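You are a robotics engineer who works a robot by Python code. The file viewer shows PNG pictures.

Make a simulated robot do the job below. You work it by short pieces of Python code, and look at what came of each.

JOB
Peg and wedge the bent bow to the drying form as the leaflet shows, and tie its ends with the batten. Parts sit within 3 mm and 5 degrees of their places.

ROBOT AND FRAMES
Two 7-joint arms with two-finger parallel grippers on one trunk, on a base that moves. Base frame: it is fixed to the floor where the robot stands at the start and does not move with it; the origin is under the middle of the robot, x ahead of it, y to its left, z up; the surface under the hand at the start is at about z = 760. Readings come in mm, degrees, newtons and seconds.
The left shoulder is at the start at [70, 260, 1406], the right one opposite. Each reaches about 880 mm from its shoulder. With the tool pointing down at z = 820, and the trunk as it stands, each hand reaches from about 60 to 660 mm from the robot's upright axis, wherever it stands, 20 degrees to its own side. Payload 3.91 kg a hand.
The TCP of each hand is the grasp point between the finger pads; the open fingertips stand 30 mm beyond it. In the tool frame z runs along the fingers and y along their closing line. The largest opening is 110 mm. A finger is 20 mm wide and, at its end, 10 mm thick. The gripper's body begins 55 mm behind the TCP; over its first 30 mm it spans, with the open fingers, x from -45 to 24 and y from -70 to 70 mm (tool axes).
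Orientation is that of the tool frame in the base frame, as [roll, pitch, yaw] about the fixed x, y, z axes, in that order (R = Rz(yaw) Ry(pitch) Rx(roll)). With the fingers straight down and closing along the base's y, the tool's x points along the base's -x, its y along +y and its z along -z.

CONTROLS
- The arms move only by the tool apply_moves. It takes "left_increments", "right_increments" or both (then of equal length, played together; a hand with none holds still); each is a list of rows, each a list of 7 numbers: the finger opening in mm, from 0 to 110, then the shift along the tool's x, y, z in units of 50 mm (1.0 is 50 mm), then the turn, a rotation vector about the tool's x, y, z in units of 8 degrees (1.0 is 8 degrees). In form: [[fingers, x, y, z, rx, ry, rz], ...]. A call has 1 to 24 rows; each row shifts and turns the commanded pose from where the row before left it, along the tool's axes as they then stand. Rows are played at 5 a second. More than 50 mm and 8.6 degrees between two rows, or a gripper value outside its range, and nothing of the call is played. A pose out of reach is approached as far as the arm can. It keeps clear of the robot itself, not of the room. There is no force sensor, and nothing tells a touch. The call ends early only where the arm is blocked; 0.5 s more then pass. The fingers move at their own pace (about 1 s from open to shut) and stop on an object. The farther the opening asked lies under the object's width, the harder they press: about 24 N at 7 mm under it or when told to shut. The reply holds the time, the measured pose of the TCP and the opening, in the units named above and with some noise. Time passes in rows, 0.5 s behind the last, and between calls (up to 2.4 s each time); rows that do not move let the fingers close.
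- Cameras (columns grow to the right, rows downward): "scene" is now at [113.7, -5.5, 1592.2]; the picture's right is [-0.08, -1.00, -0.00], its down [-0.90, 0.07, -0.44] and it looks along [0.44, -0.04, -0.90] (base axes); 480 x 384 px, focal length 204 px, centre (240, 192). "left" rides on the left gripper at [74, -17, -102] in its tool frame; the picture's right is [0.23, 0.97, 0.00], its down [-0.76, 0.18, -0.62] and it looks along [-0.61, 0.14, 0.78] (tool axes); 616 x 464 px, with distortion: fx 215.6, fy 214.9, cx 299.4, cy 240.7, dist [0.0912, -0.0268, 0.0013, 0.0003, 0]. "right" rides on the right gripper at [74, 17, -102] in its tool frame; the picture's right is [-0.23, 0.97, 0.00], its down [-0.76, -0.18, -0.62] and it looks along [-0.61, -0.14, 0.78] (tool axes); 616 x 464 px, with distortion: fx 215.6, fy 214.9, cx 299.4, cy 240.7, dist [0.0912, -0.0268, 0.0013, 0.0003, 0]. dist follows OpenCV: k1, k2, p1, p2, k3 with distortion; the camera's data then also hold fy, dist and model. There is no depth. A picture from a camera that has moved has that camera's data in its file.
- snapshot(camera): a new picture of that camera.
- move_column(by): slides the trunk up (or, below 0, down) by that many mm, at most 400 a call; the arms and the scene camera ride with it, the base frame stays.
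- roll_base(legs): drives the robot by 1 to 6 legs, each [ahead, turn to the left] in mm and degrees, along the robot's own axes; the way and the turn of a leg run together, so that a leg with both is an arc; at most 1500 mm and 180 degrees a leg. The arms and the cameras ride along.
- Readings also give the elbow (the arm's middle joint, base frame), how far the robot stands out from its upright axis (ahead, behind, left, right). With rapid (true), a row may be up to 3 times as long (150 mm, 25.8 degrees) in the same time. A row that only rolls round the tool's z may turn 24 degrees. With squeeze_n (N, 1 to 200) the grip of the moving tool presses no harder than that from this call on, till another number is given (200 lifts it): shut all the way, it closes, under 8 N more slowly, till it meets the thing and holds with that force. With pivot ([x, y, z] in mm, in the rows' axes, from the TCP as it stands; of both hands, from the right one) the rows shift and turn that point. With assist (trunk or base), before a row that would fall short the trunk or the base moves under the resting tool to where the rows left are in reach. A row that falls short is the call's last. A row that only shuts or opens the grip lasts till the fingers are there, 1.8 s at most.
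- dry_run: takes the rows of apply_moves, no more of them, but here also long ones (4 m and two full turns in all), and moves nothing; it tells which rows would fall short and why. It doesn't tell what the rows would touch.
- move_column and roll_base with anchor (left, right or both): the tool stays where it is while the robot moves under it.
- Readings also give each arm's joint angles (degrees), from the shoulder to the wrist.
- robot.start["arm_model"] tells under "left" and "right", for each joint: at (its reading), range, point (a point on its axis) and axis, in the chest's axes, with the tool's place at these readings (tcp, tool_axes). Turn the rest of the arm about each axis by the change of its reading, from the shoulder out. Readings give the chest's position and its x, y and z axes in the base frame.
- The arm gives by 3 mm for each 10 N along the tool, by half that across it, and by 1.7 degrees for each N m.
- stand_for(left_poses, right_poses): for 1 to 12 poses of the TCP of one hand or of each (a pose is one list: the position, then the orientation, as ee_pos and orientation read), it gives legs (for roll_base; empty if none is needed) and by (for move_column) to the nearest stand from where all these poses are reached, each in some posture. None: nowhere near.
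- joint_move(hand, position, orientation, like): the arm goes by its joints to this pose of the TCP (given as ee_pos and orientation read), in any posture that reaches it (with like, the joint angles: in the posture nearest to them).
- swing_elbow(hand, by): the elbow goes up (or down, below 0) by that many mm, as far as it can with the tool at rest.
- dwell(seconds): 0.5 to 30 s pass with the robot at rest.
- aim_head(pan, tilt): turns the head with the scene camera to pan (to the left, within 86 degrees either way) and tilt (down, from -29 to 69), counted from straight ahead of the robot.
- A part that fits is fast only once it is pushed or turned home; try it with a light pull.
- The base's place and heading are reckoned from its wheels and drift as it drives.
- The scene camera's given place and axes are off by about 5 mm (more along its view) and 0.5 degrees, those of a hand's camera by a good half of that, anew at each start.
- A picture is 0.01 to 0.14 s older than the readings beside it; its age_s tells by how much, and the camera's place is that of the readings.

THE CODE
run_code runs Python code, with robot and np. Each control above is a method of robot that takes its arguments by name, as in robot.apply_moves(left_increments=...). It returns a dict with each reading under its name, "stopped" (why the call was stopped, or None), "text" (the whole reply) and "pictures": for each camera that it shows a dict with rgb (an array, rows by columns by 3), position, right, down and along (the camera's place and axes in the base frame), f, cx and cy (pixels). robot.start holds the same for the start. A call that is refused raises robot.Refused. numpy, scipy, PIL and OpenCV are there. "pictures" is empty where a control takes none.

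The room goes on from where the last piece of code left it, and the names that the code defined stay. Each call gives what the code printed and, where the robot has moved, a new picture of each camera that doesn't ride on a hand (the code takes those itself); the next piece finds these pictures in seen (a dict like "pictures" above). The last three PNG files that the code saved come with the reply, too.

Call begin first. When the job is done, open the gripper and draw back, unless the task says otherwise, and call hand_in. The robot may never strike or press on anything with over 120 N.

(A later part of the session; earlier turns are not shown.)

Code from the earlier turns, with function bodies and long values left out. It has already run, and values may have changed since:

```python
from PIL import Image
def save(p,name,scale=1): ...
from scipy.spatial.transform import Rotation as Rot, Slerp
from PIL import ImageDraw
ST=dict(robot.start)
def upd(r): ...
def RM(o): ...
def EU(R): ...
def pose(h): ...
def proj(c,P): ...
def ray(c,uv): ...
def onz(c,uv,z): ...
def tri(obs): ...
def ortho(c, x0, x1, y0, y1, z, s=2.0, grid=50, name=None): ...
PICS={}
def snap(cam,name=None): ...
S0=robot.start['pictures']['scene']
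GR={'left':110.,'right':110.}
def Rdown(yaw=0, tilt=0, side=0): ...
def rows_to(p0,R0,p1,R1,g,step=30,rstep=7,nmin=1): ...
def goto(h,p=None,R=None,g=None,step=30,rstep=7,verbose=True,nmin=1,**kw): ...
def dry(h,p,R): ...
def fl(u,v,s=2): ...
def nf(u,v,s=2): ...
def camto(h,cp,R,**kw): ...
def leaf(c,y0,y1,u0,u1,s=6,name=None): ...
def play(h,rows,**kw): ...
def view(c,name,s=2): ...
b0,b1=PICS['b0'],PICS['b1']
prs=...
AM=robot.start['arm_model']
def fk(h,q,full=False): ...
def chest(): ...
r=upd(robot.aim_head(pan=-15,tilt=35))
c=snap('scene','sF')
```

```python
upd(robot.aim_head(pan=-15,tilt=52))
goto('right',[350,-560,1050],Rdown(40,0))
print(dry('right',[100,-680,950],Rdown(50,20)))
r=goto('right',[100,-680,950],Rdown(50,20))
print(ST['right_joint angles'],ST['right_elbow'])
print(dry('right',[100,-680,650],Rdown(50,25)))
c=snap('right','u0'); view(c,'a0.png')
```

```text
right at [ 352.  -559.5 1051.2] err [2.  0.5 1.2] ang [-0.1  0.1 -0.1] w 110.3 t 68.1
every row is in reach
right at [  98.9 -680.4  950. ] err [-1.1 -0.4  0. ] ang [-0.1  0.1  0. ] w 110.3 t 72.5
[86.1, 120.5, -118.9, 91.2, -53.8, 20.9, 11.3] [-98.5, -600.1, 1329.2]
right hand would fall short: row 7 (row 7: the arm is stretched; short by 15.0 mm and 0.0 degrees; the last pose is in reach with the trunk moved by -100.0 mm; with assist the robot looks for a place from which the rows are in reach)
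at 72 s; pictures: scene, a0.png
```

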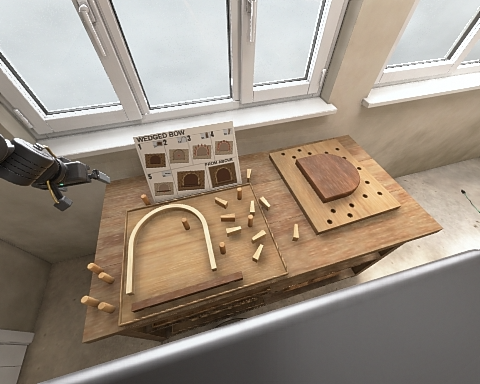

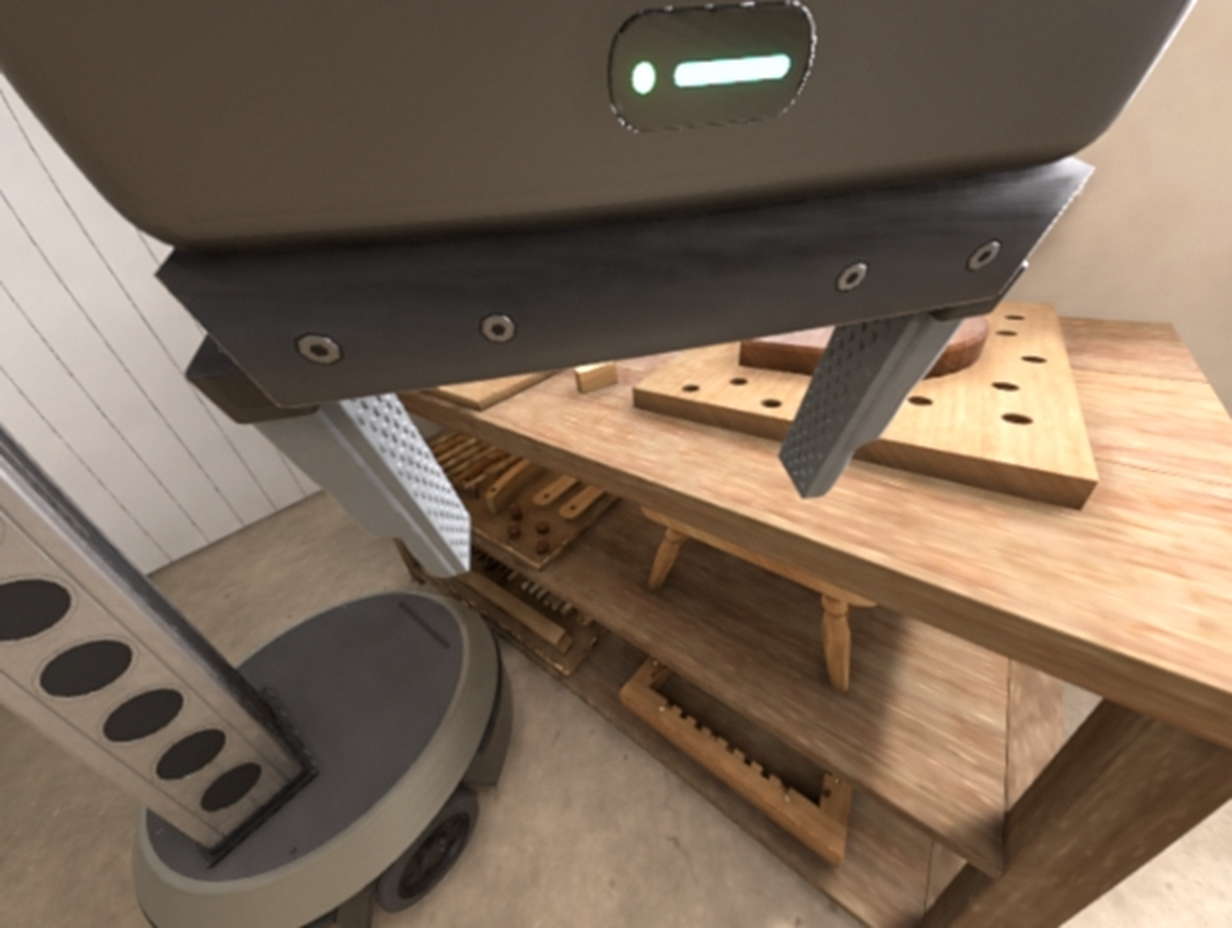

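```python
r=goto('right',[130,-640,740],Rdown(80,10))
c=snap('right','u1'); view(c,'a0.png')
r=goto('right',[60,-640,760],Rdown(35,10))
c=snap('right','u2'); view(c,'a1.png')
print(ST['stands out'])
r=goto('right',[100,-660,1000],Rdown(50,10))
```

```text
right at [ 132.8 -639.8  738.2] err [ 2.8  0.2 -1.8] ang [-0.1 -0.1  0.4] w 110.3 t 75.0
right at [  57.8 -641.8  761.1] err [-2.2 -1.8  1.1] ang [ 0.2 -0.1 -0.5] w 110.3 t 76.9
[644.0, 284.0, 587.0, 711.0]
right at [ 100.4 -657.8  998.8] err [ 0.4  2.2 -1.2] ang [-0.3 -0.2  0.3] w 110.3 t 79.1
at 79 s; pictures: scene, a0.png, a1.png
```

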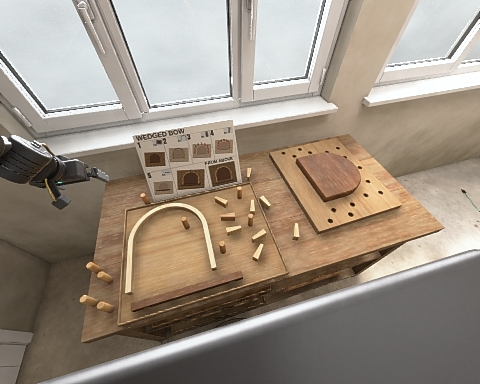

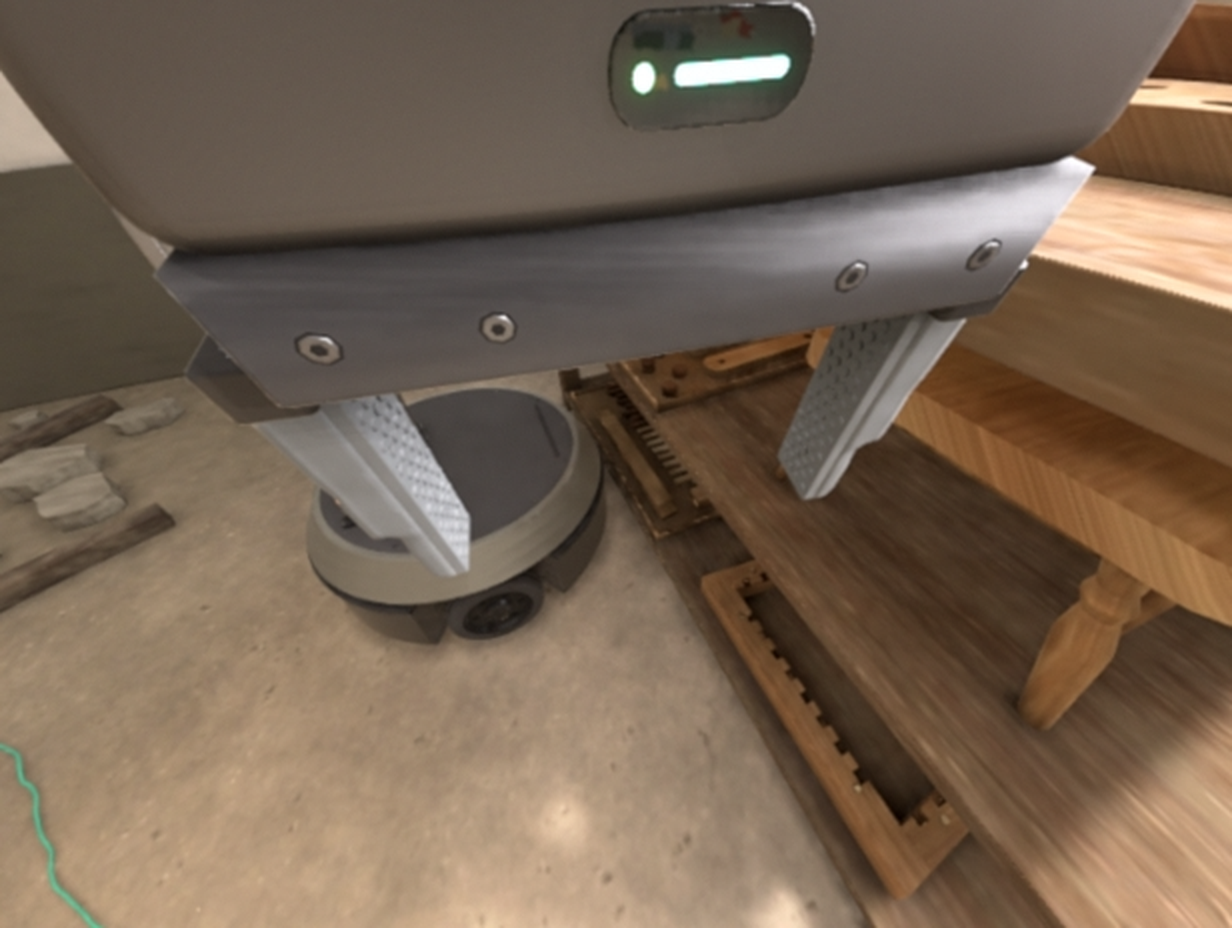

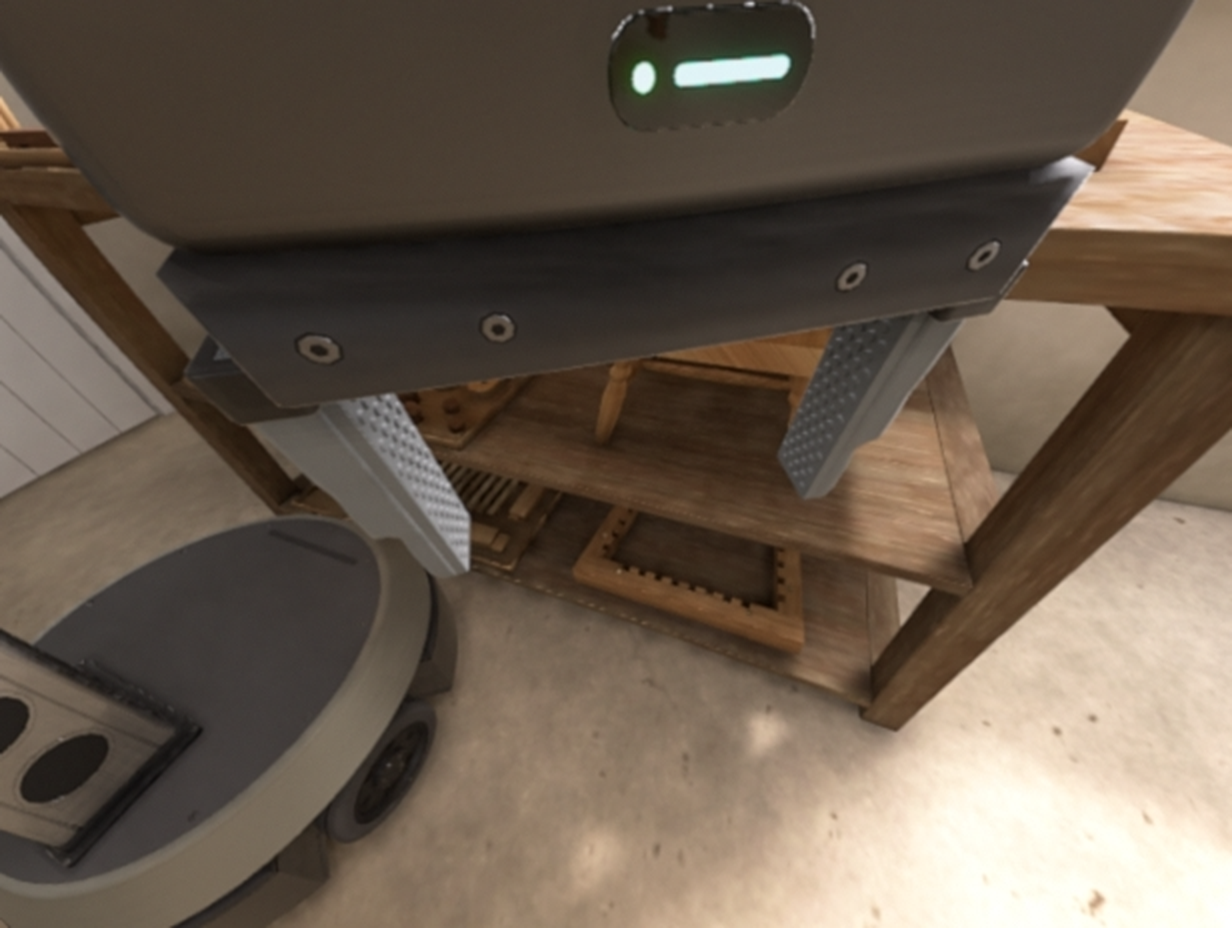

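```python
u0,u1,u2=PICS['u0'],PICS['u1'],PICS['u2']
print('leg foot',onz(u2,[fl(895,730),fl(862,716)],0))
print('frame corner',tri([(u0,fl(838,864)),(u1,fl(900,897)),(u2,fl(797,652))]))
print('frame corner2',tri([(u0,fl(620,692)),(u1,fl(701,578)),(u2,fl(573,571))]))
print('tray corner low',tri([(u0,fl(568,674)),(u1,fl(656,538)),(u2,fl(509,569))]))
print('tray corner mid',tri([(u0,fl(537,569)),(u1,fl(658,409)),(u2,fl(461,447))]))
print('slot',tri([(u0,fl(447,646)),(u1,fl(556,456)),(u2,fl(355,561))]))
for z in (250,300,330):
    print(z,np.linalg.norm(onz(u2,[fl(426,570),fl(428,620),fl(410,690),fl(320,812),fl(200,910)],z)[:,:2],axis=1),np.linalg.norm(onz(u1,[fl(600,470),fl(560,548),fl(400,604),fl(309,555)],z)[:,:2],axis=1))
print(onz(u2,[fl(650,628),fl(780,674)],60))
print('table edge',onz(u0,[fl(700,520),fl(1100,660)],760))
```

```text
leg foot [[ 338.9 -953.3    0. ]
 [ 340.4 -906.     0. ]]
frame corner (array([ 387. , -791.6,   42. ]), [0.8742840235235934, 1.090026032237102, 0.7992138997774744])
frame corner2 (array([ 360.6, -364.9,  103.1]), [0.5930974985088587, 0.9382101786767278, 1.0086942980338842])
tray corner low (array([ 330. , -235.8,   84.2]), [0.8853739468204992, 0.5721855389440405, 0.4158436576819009])
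tray corner mid (array([ 330.6, -234. ,  416.6]), [1.0350808173537183, 0.6192801936276326, 1.2619844121341406])
slot (array([179.8, -96.6, 259.5]), [0.3612906927019826, 0.24576769185255015, 0.49147929524430123])
250 [293.7 305.3 319.9 317.1 308.1] [293.3 326.  312.1 271.7]
300 [310.7 330.1 348.6 346.8 333.6] [313.1 359.3 342.9 280.6]
330 [323.3 346.  366.  364.7 349.8] [328.2 379.6 362.3 291.4]
[[ 323.7 -540.2   60. ]
 [ 329.4 -768.3   60. ]]
table edge [[ 272.3 -605.   760. ]
 [ 293.5 -848.5  760. ]]
at 79 s; pictures: none, as the robot has not moved
```

```python
sF=PICS['sF']
print('door foot',onz(u2,[fl(160,415),fl(5,495)],0), 'cable',onz(u1,[fl(40,820),fl(5,745),fl(95,925)],0),'rubble',onz(u1,[fl(172,520)],0))
print('sill L',tri([(S0,nf(212,297,3)),(PICS['leaf1'],fl(45,405))]))
print('sill L low',tri([(S0,nf(218,316,3)),(PICS['leaf1'],fl(48,428))]))
from scipy.optimize import least_squares
LIM={h:np.array(AM[h]['range'],float) for h in AM}
def ik(h,P,T,q0,iters=60,w=0.03):
    q=np.array(q0,float); lo,hi=LIM[h].T; mid=(lo+hi)/2; half=(hi-lo)/2
    for it in range(iters):
        p,t,pts,ax=fk(h,q,True)
        e=np.r_[(P-p)/200,Rot.from_matrix(T@t.T).as_rotvec()]
        J=np.vstack([np.cross(ax,p-pts).T/200,ax.T])
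        Jp=J.T@np.linalg.inv(J@J.T+1e-3*np.eye(6))
        u=(q-mid)/half; g=-u**5*(np.array([1,1,1,1,1,1,0.2]))
        N=np.eye(7)-np.linalg.pinv(J)@J
        dq=Jp@e+(0.25 if it<iters-8 else 0)*N@g
        m=np.abs(dq).max()
        if m>0.3:dq*=0.3/m
        q=np.clip(q+np.degrees(dq),lo,hi)
    p,t=fk(h,q)
    err=np.linalg.norm(P-p)+200*np.linalg.norm(Rot.from_matrix(T@t.T).as_rotvec())
    return q,err,np.min(np.minimum(q-lo,hi-q)[:6])
def Rz(a): return Rot.from_euler('z',a,degrees=True).as_matrix()
def reach(h,stand,P,T,seeds):
    x,y,hd,z=stand; Rb=Rz(hd); Pc=Rb.T@(np.array(P,float)-[x,y,z]); Tc=Rb.T@T
    out=[]
    for s in seeds:
        q,e,m=ik(h,Pc,Tc,s); out.append((e<2,m if e<2 else -e,q))
    return out
seeds=[[83,38,-92,87,-80,-5,0],[40,30,-30,70,-20,-70,0],[70,70,-60,60,-50,-40,0]]
pts={'h1':(846,-513,870),'h2':(851,-607,870),'h3':(832,-697,870),'h4':(770,-766,870),'h5':(680,-790,870),'h7':(520,-715,870),'h9':(490,-535,870),'w':(800,-240,810),'bow':(671,59,810),'peg':(585,90,850),'bat':(335,105,810),'st':(400,-300,850)}
def freeyaw(h,stand,P):
    x,y,hd,z=stand; Rb=Rz(hd); Pc=Rb.T@(np.array(P,float)-[x,y,z]); res=[]
    for s in seeds:
        best=-999
        for yaw in (0,120,240):
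            s2=list(s); q,e,m=ik(h,Pc,Rdown(yaw),s2,40)
            best=max(best,m if e<2 else -e)
            if e<2: break
        res.append(int(best))
    return max(res)
import time
for stand in [(10,-330,55,1326),(10,-330,55,1250),(10,-330,55,1180),(10,-420,75,1250),(10,-480,90,1250)]:
    t=time.time(); print(stand,{k:freeyaw('right',stand,P) for k,P in pts.items()},round(time.time()-t,1))
```

```text
door foot [[ 488.2 1195.     0. ]
 [ 120.3 1201.4    0. ]] cable [[-678.  -258.3    0. ]
 [-782.8 -109.     0. ]
 [-556.8 -427.3    0. ]] rubble [[-678.9  356.6    0. ]]
sill L (array([952.9, 692.9, 947.3]), [1.3616278507143558, 4.070068518434457])
sill L low (array([957.8, 707. , 916.9]), [0.030607397235072314, 0.032023489450366684])
(10, -330, 55, 1326) {'h1': 30, 'h2': 23, 'h3': 20, 'h4': 37, 'h5': 47, 'h7': 39, 'h9': 17, 'w': 35, 'bow': -19, 'peg': 24, 'bat': 12, 'st': 11} 2.6
(10, -330, 55, 1250) {'h1': 14, 'h2': 19, 'h3': 24, 'h4': 47, 'h5': 27, 'h7': 22, 'h9': 7, 'w': 16, 'bow': 25, 'peg': 15, 'bat': 12, 'st': -23} 2.4
(10, -330, 55, 1180) {'h1': 3, 'h2': 5, 'h3': 13, 'h4': 38, 'h5': 29, 'h7': 13, 'h9': -4, 'w': 12, 'bow': 20, 'peg': 10, 'bat': 13, 'st': -131} 3.1
(10, -420, 75, 1250) {'h1': 47, 'h2': 31, 'h3': 14, 'h4': 16, 'h5': 10, 'h7': 3, 'h9': 5, 'w': 21, 'bow': 28, 'peg': 12, 'bat': 14, 'st': -34} 2.9
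(10, -480, 90, 1250) {'h1': 17, 'h2': 12, 'h3': 16, 'h4': 13, 'h5': 2, 'h7': -103, 'h9': 5, 'w': 34, 'bow': 26, 'peg': 13, 'bat': 15, 'st': -33} 2.8
at 79 s; pictures: none, as the robot has not moved
```

```python
print(ST['left_joint angles'],ST['left_elbow'])
print(dry('left',[380,300,1000],Rdown(0,10)))
goto('left',[400,300,1030],Rdown(0,10))
print(ST['left_joint angles'],ST['left_elbow'])
goto('right',[200,-560,1060],Rdown(0,0))
print(ST['right_joint angles'],ST['right_elbow'],ST['stands out'])
r=upd(robot.roll_base(legs=[[0,80]])); print(r['text'])
r=upd(robot.aim_head(pan=-60,tilt=45))
```

```text
[89.6, 47.4, -90.4, 101.0, -70.8, -24.0, 139.3] [349.3, 517.4, 1321.4]
left hand would fall short: row 6 (row 6: joint 3, 7 at its end (1 is at the shoulder); short by 27.0 mm and 2.0 degrees; another posture of the arm reaches the last pose; with assist the robot looks for a place from which the rows are in reach)
NOTE ['left hand out of reach, approached as far as the arm can: row 8 (row 8: joint 7 at its end (1 is at the shoulder); short by 27.0 mm and 2.0 degrees)']
left at [ 425.4  303.4 1036. ] err [25.4  3.4  6. ] ang [-0.1 -2.2 -0. ] w 109.9 t 81.2
[103.6, 48.0, -117.1, 133.7, -69.8, -16.9, 172.6] [339.5, 521.2, 1375.9]
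right at [ 199.7 -560.6 1061.2] err [-0.3 -0.6  1.2] ang [-0.2 -0.1  0.1] w 110.3 t 83.2
[9.4, 123.2, -54.4, 133.6, -37.8, -0.6, 114.0] [53.5, -589.8, 1508.1] [457.0, 284.0, 600.0, 663.0]
time: 90.9
left_ee_pos: [-142.6, 503.3, 1036.9]
left_orientation: [-179.9, 12.2, -109.6]
left_gripper_width: 109.9
left_joint angles: [103.5, 48.0, -116.9, 133.6, -69.9, -16.9, 172.5]
left_elbow: [-381.4, 496.8, 1374.6]
right_ee_pos: [593.9, -0.3, 1059.7]
right_orientation: [-179.9, 0.2, -109.5]
right_gripper_width: 110.3
right_joint angles: [9.4, 123.1, -54.3, 133.6, -37.8, -0.6, 114.0]
right_elbow: [576.6, -143.1, 1511.3]
trunk travel left (down, up): [-835.0, 105.0]
robot x, y, heading: [2.9, 2.3, 70.3]
stands out: [457.0, 284.0, 599.0, 664.0]
chest position: [0.6, 1.0, 1324.1]
chest axes: [[0.3372, 0.9414, -0.0001], [-0.9414, 0.3372, 0.0001], [0.0001, 0.0001, 1.0]]
head pan, tilt: [-15.0, 51.9]
stopped in leg 1: the robot was blocked (the scanner: something stands in the base's way); the commanded pose is now the measured one
at 92 s; pictures: scene
```

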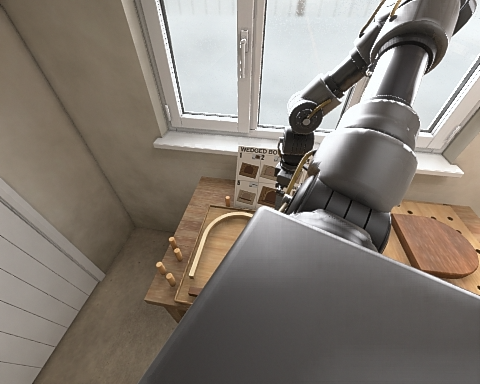

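```python
def tochest(P,T):
    cp,cR=chest(); return cR.T@(np.array(P,float)-cp), cR.T@T
def postures(h,P,T,extra=()):
    Pc,Tc=tochest(P,T); out=[]
    for s in [ST[h+'_joint angles']]+seeds+list(extra):
        for j7 in (None,-120,120):
            s2=np.array(s,float)
            if j7 is not None:s2[6]=j7
            q,e,m=ik(h,Pc,Tc,s2,50)
            if e<2 and not any(np.abs(q-o[1]).max()<15 for o in out): out.append((m,q))
    out.sort(key=lambda o:-o[0]); return out
class Short(Exception): pass
def go(p=None,R=None,h='right',**kw):
    p0,R0=pose(h)
    p=p0 if p is None else np.array(p,float); R=R0 if R is None else R
    t=dry(h,p,R)
    if 'every row is in reach' not in t: raise Short(t)
    r=goto(h,p,R,**kw)
    if r.get('bad'): raise Short('fell short')
    return r
def J(h='right'): print('joints',ST[h+'_joint angles'],'elbow',ST[h+'_elbow'],'chest z',ST['chest position'][2])
for P,y in [((420,380,1000),70),((342,358,840),70),((757,252,840),0),((450,-300,840),0),((450,-300,840),70)]:
    print(P,y,[(int(m),q.round()) for m,q in postures('right',P,Rdown(y))])
    print(dry('right',P,Rdown(y)))
```

```text
(420, 380, 1000) 70 [(14, array([  96.,   36., -113.,  106.,  -70.,   -0.,  159.]))]
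right hand would fall short: row 9, 10 (row 9: joint 1, 2 at its end (1 is at the shoulder); short by 6.0 mm and 0.0 degrees; another posture of the arm reaches the last pose; with assist the robot looks for a place from which the rows are in reach)
(342, 358, 840) 70 [(16, array([  70.,   28., -105.,   97.,  -67.,  -20.,  157.])), (5, array([   8.,    1.,  -12.,  102.,    7., -110.,    6.])), (5, array([   8.,   -3.,   -5.,  102.,   -8., -110.,   13.])), (4, array([  11.,    6.,  -22.,  101.,   27., -111.,   -4.]))]
every row is in reach
(757, 252, 840) 0 [(23, array([ 33.,  33.,  33.,  42., -61., -84.,  86.])), (20, array([ 29.,  23.,  35.,  58.,   0., -94.,  29.])), (18, array([ 61.,  52., -85.,  39., -65.,   3., 147.])), (10, array([ 52.,  50., -52.,  31., -73., -18., 131.])), (9, array([ 43.,  45., -11.,  29., -74., -49., 114.]))]
every row is in reach
(450, -300, 840) 0 [(32, array([ -34.,   82., -102.,  109.,   49.,  -20.,  141.])), (1, array([ -13.,   -5.,  106.,  110.,   37., -113.,  -71.]))]
every row is in reach
(450, -300, 840) 70 [(32, array([ -33.,   82., -102.,  109.,   49.,  -20.,   71.])), (2, array([ -10.,   -5.,  110.,  110.,   31., -113., -139.]))]
every row is in reach
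at 92 s; pictures: scene
```

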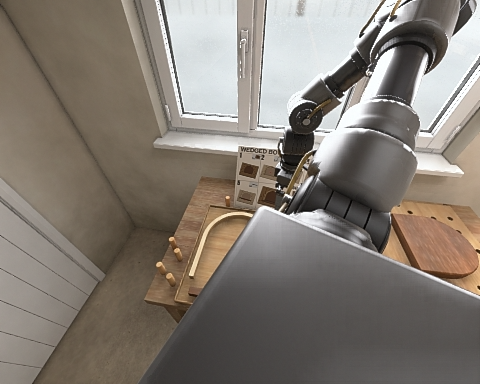

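```python
r=upd(robot.move_column(by=60))
go([590,30,980],Rdown(70)); J()
c=snap('right','t0'); view(c,'a0.png')
go([470,400,980],Rdown(90)); J()
c=snap('right','t1'); view(c,'a1.png')
go([400,440,980],Rdown(70)); J()
c=snap('right','t2'); view(c,'a2.png')
```

```text
right at [590.8  29.3 981.9] err [ 0.8 -0.7  1.9] ang [-0.  -0.  -0.1] w 110.3 t 96.0
joints [1.3, 98.2, -49.0, 121.9, -43.6, -15.4, 111.7] elbow [630.6, -128.8, 1417.8] chest z 1384.5
right at [469.7 399.6 981.7] err [-0.3 -0.4  1.7] ang [ 0.2 -0.2 -0. ] w 110.3 t 99.1
joints [79.6, 37.8, -100.2, 87.9, -73.0, -7.9, 120.0] elbow [570.6, 201.3, 1321.8] chest z 1382.0
right at [399.2 440.1 980. ] err [-0.8  0.1  0. ] ang [-0.2 -0.  -0.1] w 110.3 t 100.2
joints [79.2, 27.1, -100.0, 83.3, -74.2, -7.8, 146.4] elbow [521.7, 255.0, 1312.3] chest z 1383.8
at 100 s; pictures: scene, a0.png, a1.png, a2.png
```

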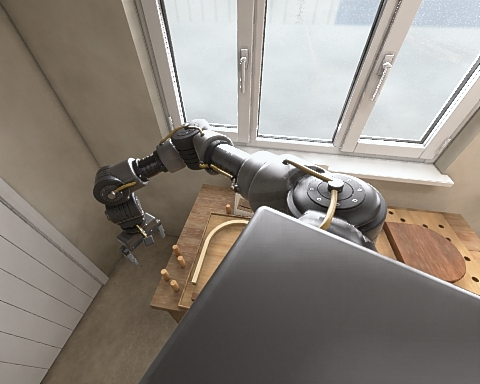

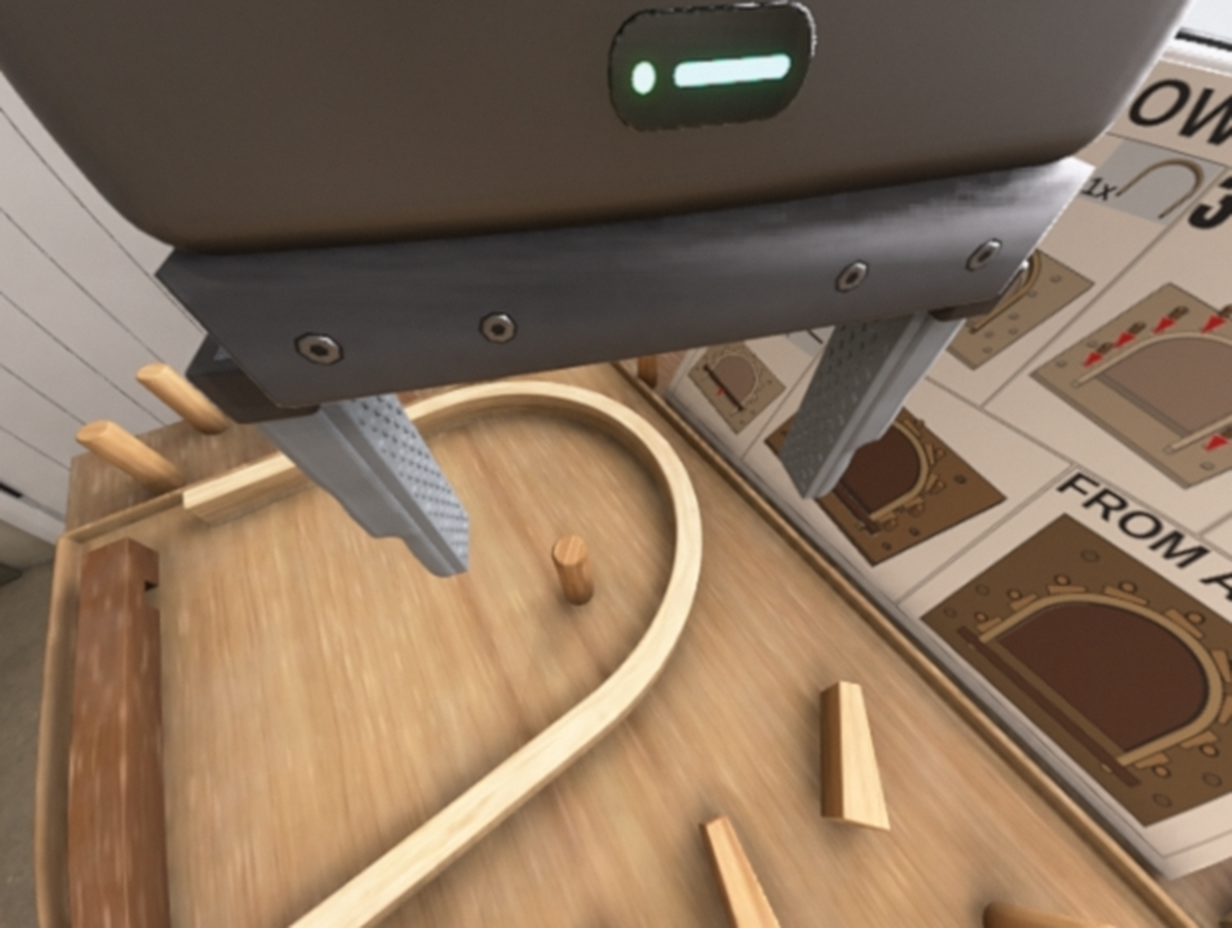

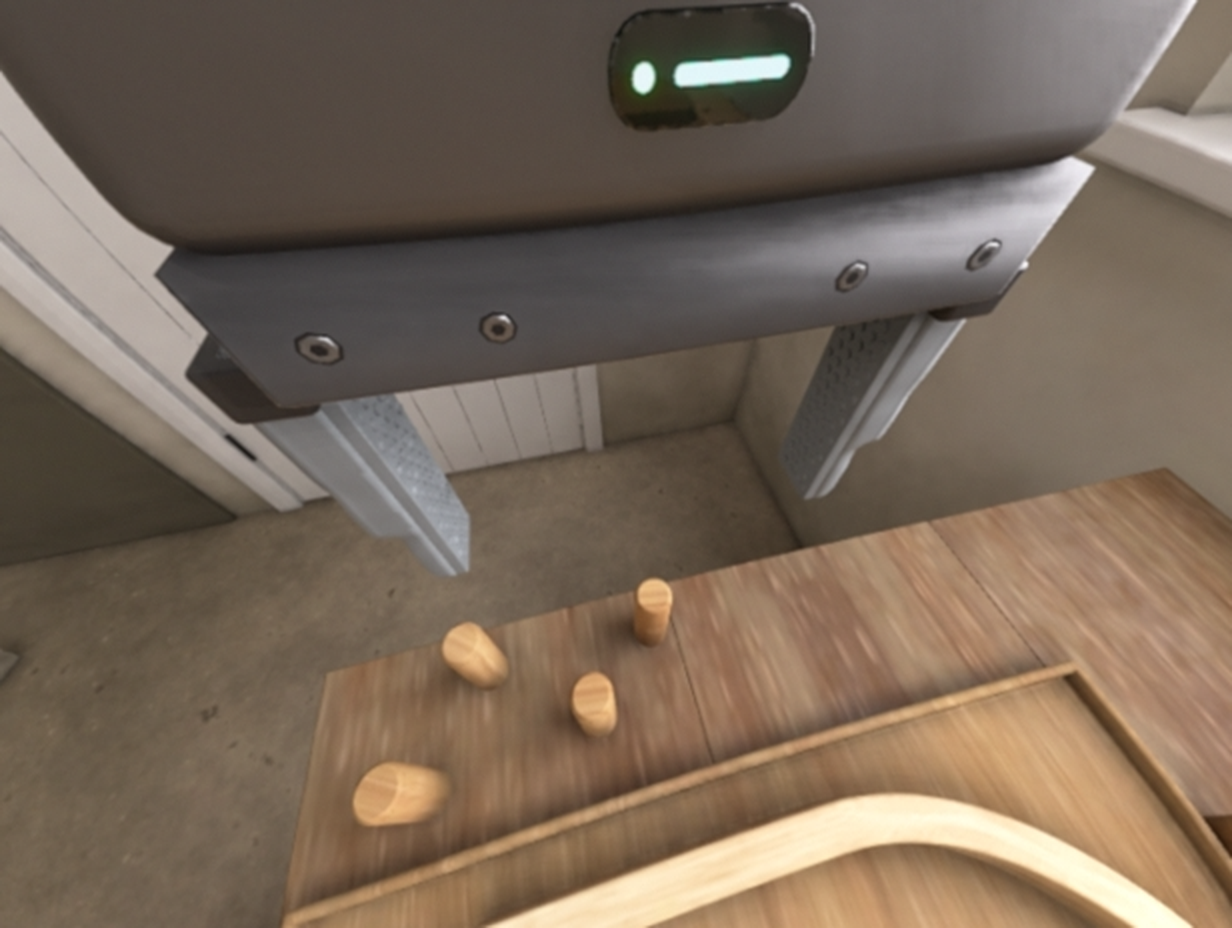

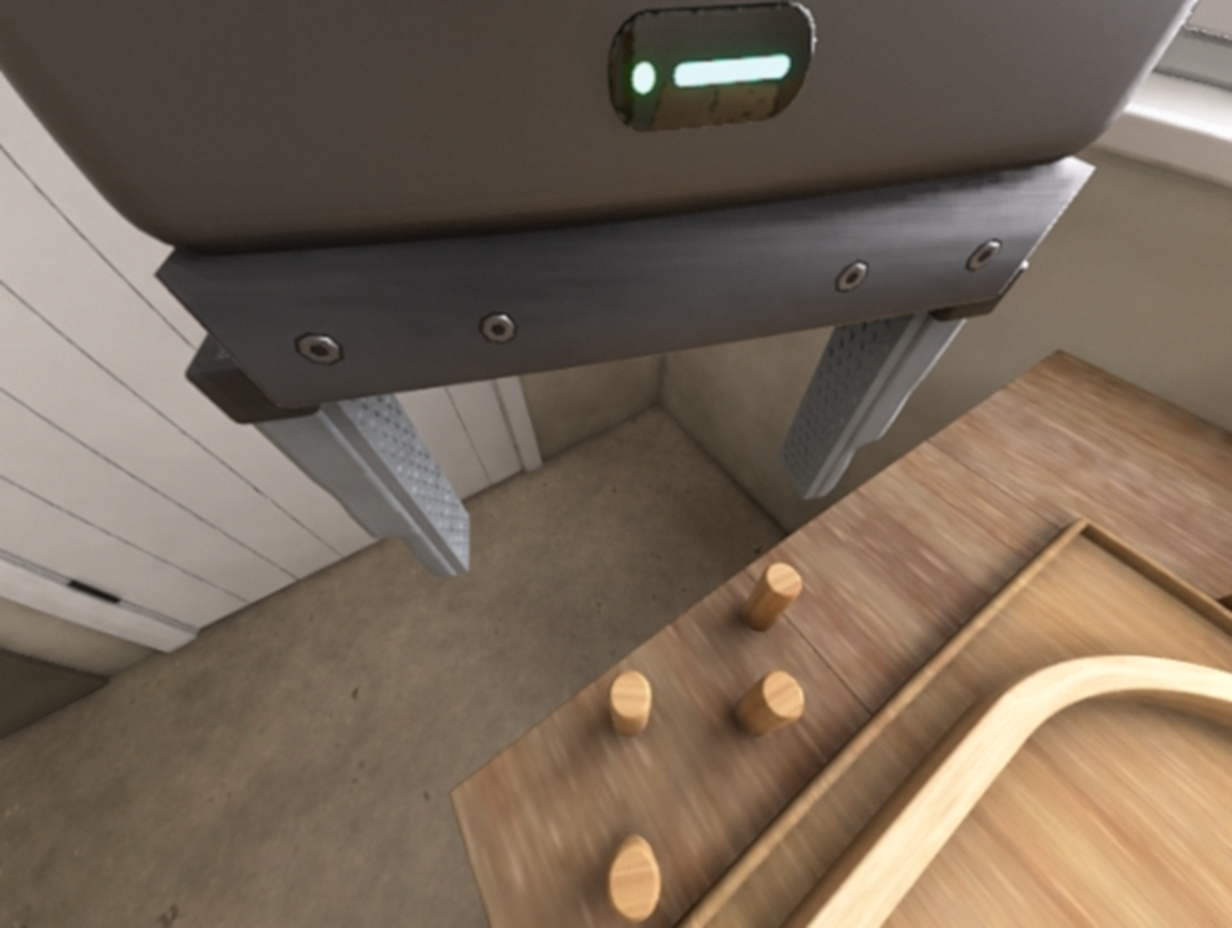

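```python
t0,t1,t2=PICS['t0'],PICS['t1'],PICS['t2']
print(tri([(t1,fl(382,795)),(t2,fl(635,884)),(t0,fl(95,431))]))
print(tri([(t1,fl(463,643)),(t2,fl(631,694)),(t0,fl(153,373))]))
print(tri([(t1,fl(593,694)),(t2,fl(782,696))]))
print(tri([(t1,fl(654,596)),(t2,fl(783,580))]))
print('table corner',tri([(t1,fl(327,673)),(t2,fl(451,793)),(t0,fl(72,457))]))
print('table corner',tri([(t1,fl(1163,467)),(t2,fl(1060,349))]))
a=ortho(t1,280,560,280,480,840,3); b=ortho(t2,280,560,280,480,840,3)
Image.fromarray(np.hstack([np.array(a),np.array(b)])).save('o.png')
```

```text
(array([345.9, 355.1, 830.8]), [1.720249153203759, 1.6767328023384478, 0.5469405630456383])
(array([378.6, 410.1, 829.5]), [0.42596624075761863, 0.09625559155800073, 0.2860245515064662])
(array([442.8, 369.3, 827.9]), [1.043425133587724, 1.0340095002094698])
(array([486.3, 410.3, 829.1]), [0.12125628879100693, 0.08457448204113509])
table corner (array([275.6, 435.9, 761.8]), [0.5957151206309321, 0.6259765190696455, 0.17962963772144808])
table corner (array([941. , 446.6, 770.7]), [0.0800693824306734, 0.05353072302452302])
at 100 s; pictures: o.png
```

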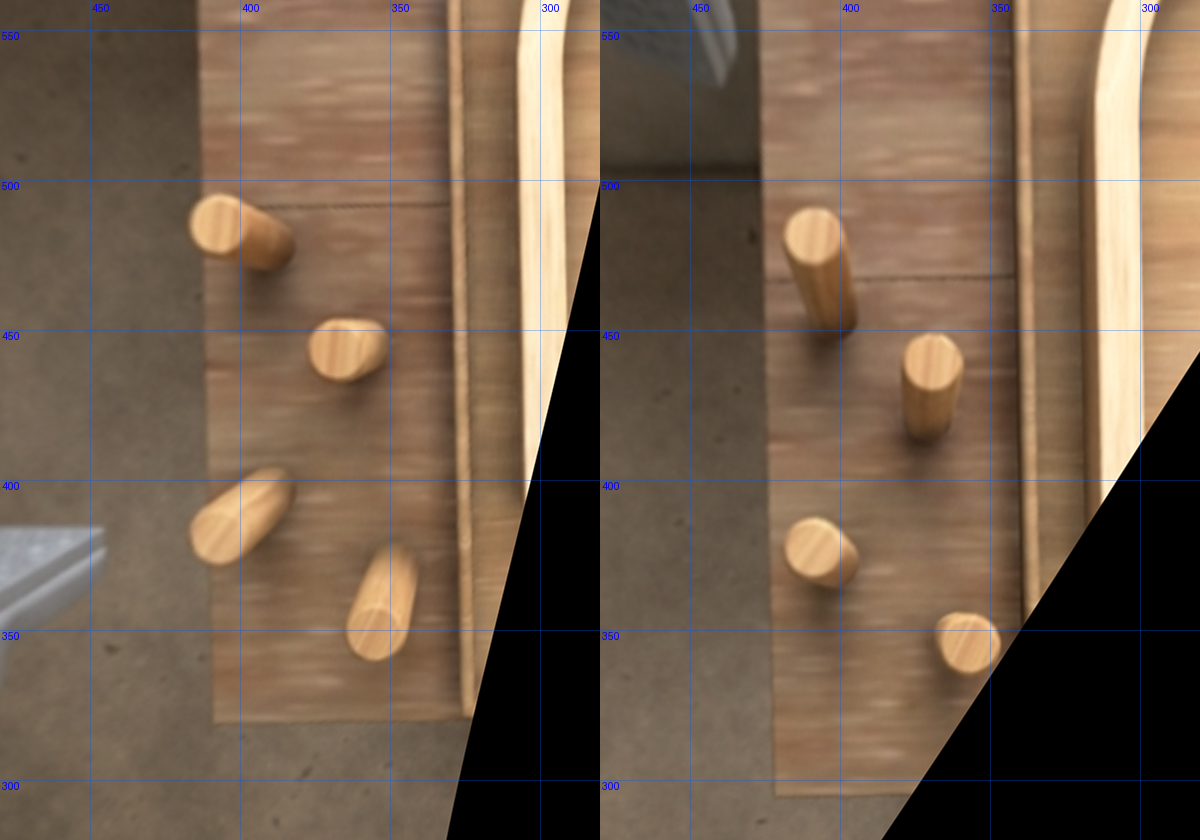

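```python
def crop(c,u0,v0,u1,v1,s=6,pts=(),lines=(),flip=True,name=None,gam=1):
    im=c['rgb'][v0:v1,u0:u1]
    if gam!=1: im=(255*(im/255.)**gam).astype(np.uint8)
    I=Image.fromarray(im).resize(((u1-u0)*s,(v1-v0)*s),Image.BICUBIC); d=ImageDraw.Draw(I)
    T=lambda p:((p[0]-u0+.5)*s,(p[1]-v0+.5)*s)
    for p in pts:
        x,y=T(p); d.line([(x-4,y),(x+4,y)],fill=(255,0,0)); d.line([(x,y-4),(x,y+4)],fill=(255,0,0))
    for L in lines:
        col=(0,255,255)
        if isinstance(L,tuple): L,col=L
        d.line([T(p) for p in L],fill=col)
    if flip: I=I.rotate(180)
    if name:I.save(name)
    return I
c=t1; p,R=c['tcp']
cp=R.T@(c['position']-p); print(cp, np.round(R.T@np.array([c['right'],c['down'],c['along']]).T,4).tolist())
P=[p+R@np.array([x,y,z]) for x in(-10,10) for y in (-55,55) for z in (30,0)]
uv=proj(c,P); print(uv)
crop(c,150,150,450,300,4,pts=uv,name='a0.png',flip=False)
```

```text
[  74.6   17.2 -102.9] [[-0.2264, -0.7619, -0.6069], [0.9741, -0.1761, -0.1424], [0.0017, -0.6233, 0.7819]]
[[232.5 233.3]
 [221.1 260.7]
 [381.3 204.4]
 [396.7 229.8]
 [220.4 211.1]
 [205.8 237.1]
 [381.7 176.8]
 [398.7 199.4]]
at 100 s; pictures: a0.png
```

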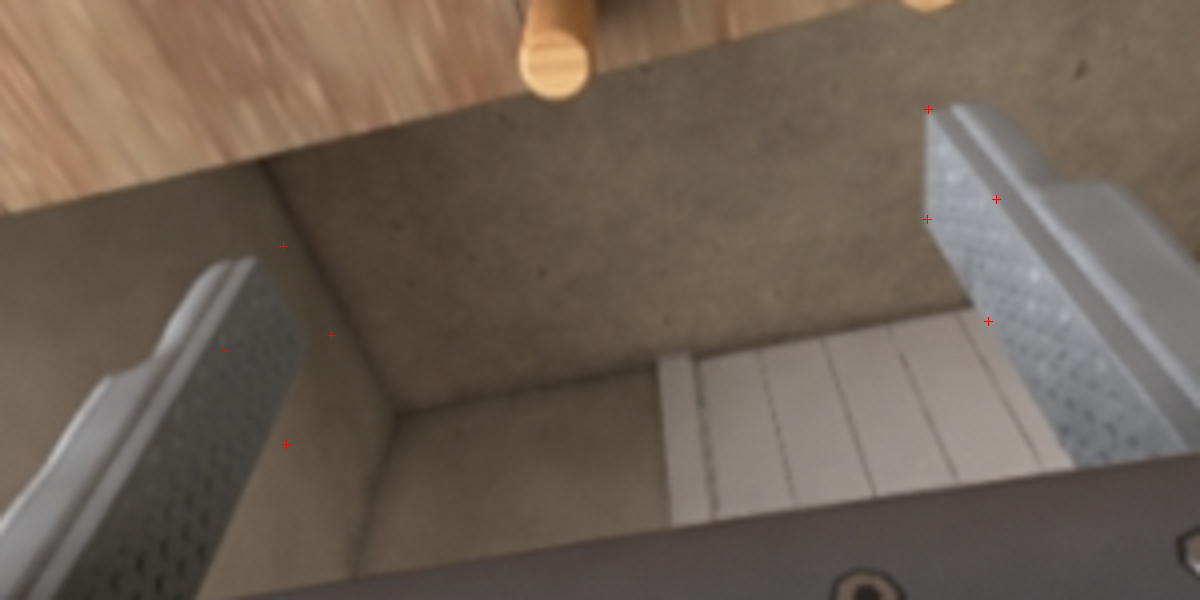

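```python
np.set_printoptions(precision=2,suppress=True)
go([400,380,960],Rdown(70),g=50)
A=[]
for i in range(6):
    r=upd(robot.dwell(seconds=0.5)); A.append(ST['right_ee_pos']+ST['right_orientation']+[ST['right_gripper_width']])
print(np.array(A))
for d in [(1,0,0)]*4+[(-1,0,0)]*4+[(0,1,0)]*3+[(0,-1,0)]*3+[(0,0,1)]*3+[(0,0,-1)]*3:
    R=pose('right')[1]; e=R.T@np.array(d,float)/50
    r=upd(robot.apply_moves(right_increments=[[50,*map(float,e),0,0,0]])); print(d,ST['right_ee_pos'],ST['right_orientation'],ST['chest position'])
```

```text
right at [399.1 379.7 958.9] err [-0.9 -0.3 -1.1] ang [0.  0.1 0.3] w 49.8 t 101.2
[[ 398.9  379.1  959.4 -180.    -0.1 -109.7   49.8]
 [ 398.7  379.5  959.4 -180.    -0.1 -109.7   49.8]
 [ 400.5  378.8  958.9 -180.    -0.1 -109.7   49.8]
 [ 400.4  378.8  958.9 -180.    -0.1 -109.7   49.8]
 [ 400.5  378.8  958.9 -180.    -0.1 -109.7   49.8]
 [ 400.5  378.8  958.9 -180.    -0.1 -109.7   49.8]]
(1, 0, 0) [400.6, 379.2, 958.6] [-180.0, -0.1, -109.7] [0.6, -1.0, 1385.2]
(1, 0, 0) [400.3, 378.9, 959.2] [-180.0, -0.1, -109.7] [0.6, -1.0, 1385.2]
(1, 0, 0) [402.3, 379.2, 958.7] [-180.0, -0.1, -109.7] [0.5, -1.0, 1385.2]
(1, 0, 0) [402.2, 380.3, 958.9] [-180.0, -0.1, -109.7] [0.5, -1.0, 1385.2]
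(-1, 0, 0) [402.1, 380.0, 958.9] [-180.0, 0.0, -109.9] [0.5, -1.0, 1385.2]
(-1, 0, 0) [401.6, 380.1, 959.6] [179.9, -0.1, -109.8] [0.6, -1.0, 1385.2]
(-1, 0, 0) [400.4, 379.9, 959.2] [179.9, -0.1, -109.8] [0.6, -1.1, 1385.2]
(-1, 0, 0) [399.4, 379.9, 958.9] [179.9, -0.1, -109.8] [0.6, -1.0, 1385.2]
(0, 1, 0) [399.3, 379.8, 958.9] [179.9, -0.1, -109.8] [0.5, -1.0, 1385.2]
(0, 1, 0) [397.9, 381.3, 959.7] [179.9, -0.1, -109.8] [0.4, -0.9, 1384.9]
(0, 1, 0) [398.4, 382.1, 958.2] [179.9, -0.1, -109.8] [0.5, -1.0, 1384.9]
(0, -1, 0) [399.6, 381.3, 959.3] [179.9, -0.1, -109.8] [0.6, -1.1, 1384.9]
(0, -1, 0) [398.5, 381.6, 957.8] [179.9, -0.1, -109.8] [0.6, -1.1, 1384.9]
(0, -1, 0) [399.6, 380.0, 957.9] [179.9, -0.1, -109.8] [0.5, -1.0, 1384.9]
(0, 0, 1) [399.3, 379.9, 960.1] [179.9, -0.1, -109.8] [0.5, -1.0, 1384.9]
(0, 0, 1) [399.5, 379.3, 960.2] [179.9, -0.1, -109.8] [0.6, -1.0, 1384.9]
(0, 0, 1) [399.7, 380.3, 961.8] [179.9, -0.1, -109.8] [0.6, -1.0, 1384.9]
(0, 0, -1) [399.7, 380.3, 962.0] [179.9, -0.1, -109.8] [0.6, -1.0, 1384.9]
(0, 0, -1) [399.5, 379.6, 959.6] [180.0, 0.0, -109.9] [0.6, -1.0, 1384.9]
(0, 0, -1) [399.9, 380.7, 960.4] [180.0, 0.0, -109.9] [0.6, -1.0, 1384.9]
at 114 s; pictures: scene
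```

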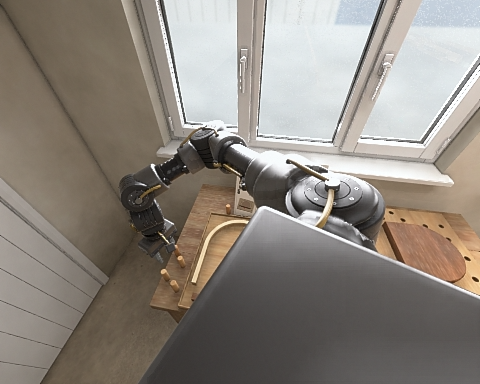

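```python
def camR(c): 
    M=np.array([c['right'],c['down'],c['along']]).T; U,_,V=np.linalg.svd(M); return U@V
for d in [(2,0,0)]*4+[(-2,0,0)]*4+[(0,0,0)]*2:
    R=pose('right')[1]; e=R.T@np.array(d,float)/50
    r=upd(robot.apply_moves(right_increments=[[50,*map(float,e),0,0,0]])); c=snap('right')
    p,R=pose('right')
    print(d,p,c['position'],R.T@(c['position']-p),np.round(EU(R.T@camR(c)),2))
```

```text
(2, 0, 0) [401.2 380.3 958.5] [ 358.5  316.2 1060.9] [  74.81   18.51 -102.37] [-38.48  -0.07 102.99]
(2, 0, 0) [403.5 380.9 958.5] [ 361.9  317.  1060.8] [  74.24   17.54 -102.27] [-38.56  -0.15 103.01]
(2, 0, 0) [405.1 379.1 958.5] [ 363.5  315.9 1060.8] [  73.59   17.78 -102.27] [-38.56  -0.05 103.07]
(2, 0, 0) [407.2 380.2 958.1] [ 365.8  316.5 1061.4] [  73.99   17.43 -103.27] [-38.51  -0.07 103.14]
(-2, 0, 0) [405.8 380.5 958.5] [ 363.8  316.1 1062.4] [  74.85   17.75 -103.87] [-38.62  -0.15 103.17]
(-2, 0, 0) [403.3 378.6 959.2] [ 361.6  316.4 1060.9] [  72.68   17.86 -101.73] [-38.54   0.16 103.05]
(-2, 0, 0) [400.8 378.5 959.5] [ 360.1  316.3 1062. ] [  72.16   17.1  -102.63] [-38.46  -0.03 103.14]
(-2, 0, 0) [399.1 379.9 958. ] [ 357.4  316.1 1061.2] [  74.     17.49 -103.33] [-38.46  -0.02 102.98]
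(0, 0, 0) [399.1 379.9 958. ] [ 357.4  316.1 1061.2] [  74.     17.49 -103.33] [-38.45  -0.02 102.98]
(0, 0, 0) [399.1 379.9 958. ] [ 357.4  316.1 1061.2] [  74.     17.49 -103.33] [-38.45  -0.02 102.99]
at 119 s; pictures: scene
```

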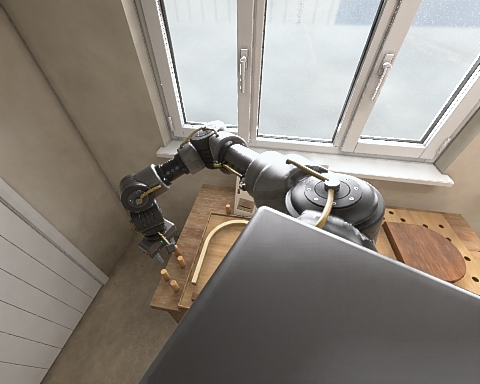

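```python
np.set_printoptions(precision=1,suppress=True)
CMD=[np.array([399.4,379.9,959.0]),pose('right')[1].copy()]
ERRS=[]
def sync(): CMD[0],CMD[1]=[a.copy() for a in pose('right')]
def mv(p=None,R=None,g=None,step=30,rstep=7,nmin=1,v=True,check=True,hold=0,**kw):
    p=CMD[0].copy() if p is None else np.array(p,float); R=CMD[1].copy() if R is None else np.array(R)
    gg=GR['right'] if g is None else g
    rows=rows_to(CMD[0],CMD[1],p,R,gg,step,rstep,nmin)+[[float(gg),0,0,0,0,0,0]]*hold
    if check and (np.linalg.norm(p-CMD[0])>12 or np.abs(R-CMD[1]).max()>0.1):
        rr=rows if len(rows)<=24 else rows_to(CMD[0],CMD[1],p,R,gg,1e4,1e4,24)
        t=robot.dry_run(right_increments=rr)['text']
        if 'every row is in reach' not in t: raise Short(t)
    GR['right']=gg
    r=play('right',rows,**kw)
    if r.get('bad'):
        sync(); raise Short('fell short/stopped at %s'%CMD[0])
    CMD[0],CMD[1]=p,R
    p1,R1=pose('right'); e=p1-p; a=np.degrees(Rot.from_matrix(R1@R.T).as_rotvec()); ERRS.append(np.r_[e,a])
    if v: print('at',p1,'err',e,'ang',a,'w',ST['right_gripper_width'])
    return r
def rel(dx=0,dy=0,dz=0,**kw): return mv(CMD[0]+[dx,dy,dz],**kw)
def grip(g,**kw):
    GR['right']=g; r=play('right',[[float(g),0,0,0,0,0,0]],**kw); print('grip',ST['right_gripper_width']); return r
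mv([346,355,900],Rdown(70))
c=snap('right','pa0'); view(c,'a0.png')
mv([346,355,830],step=20)
c=snap('right','pa1'); view(c,'a1.png')
```

```text
at [345.4 351.8 899.7] err [-0.6 -3.2 -0.3] ang [-0.1  0.   0.1] w 49.8
at [346.5 356.1 829.5] err [ 0.5  1.1 -0.5] ang [-0.1  0.   0.2] w 49.8
at 122 s; pictures: scene, a0.png, a1.png
```

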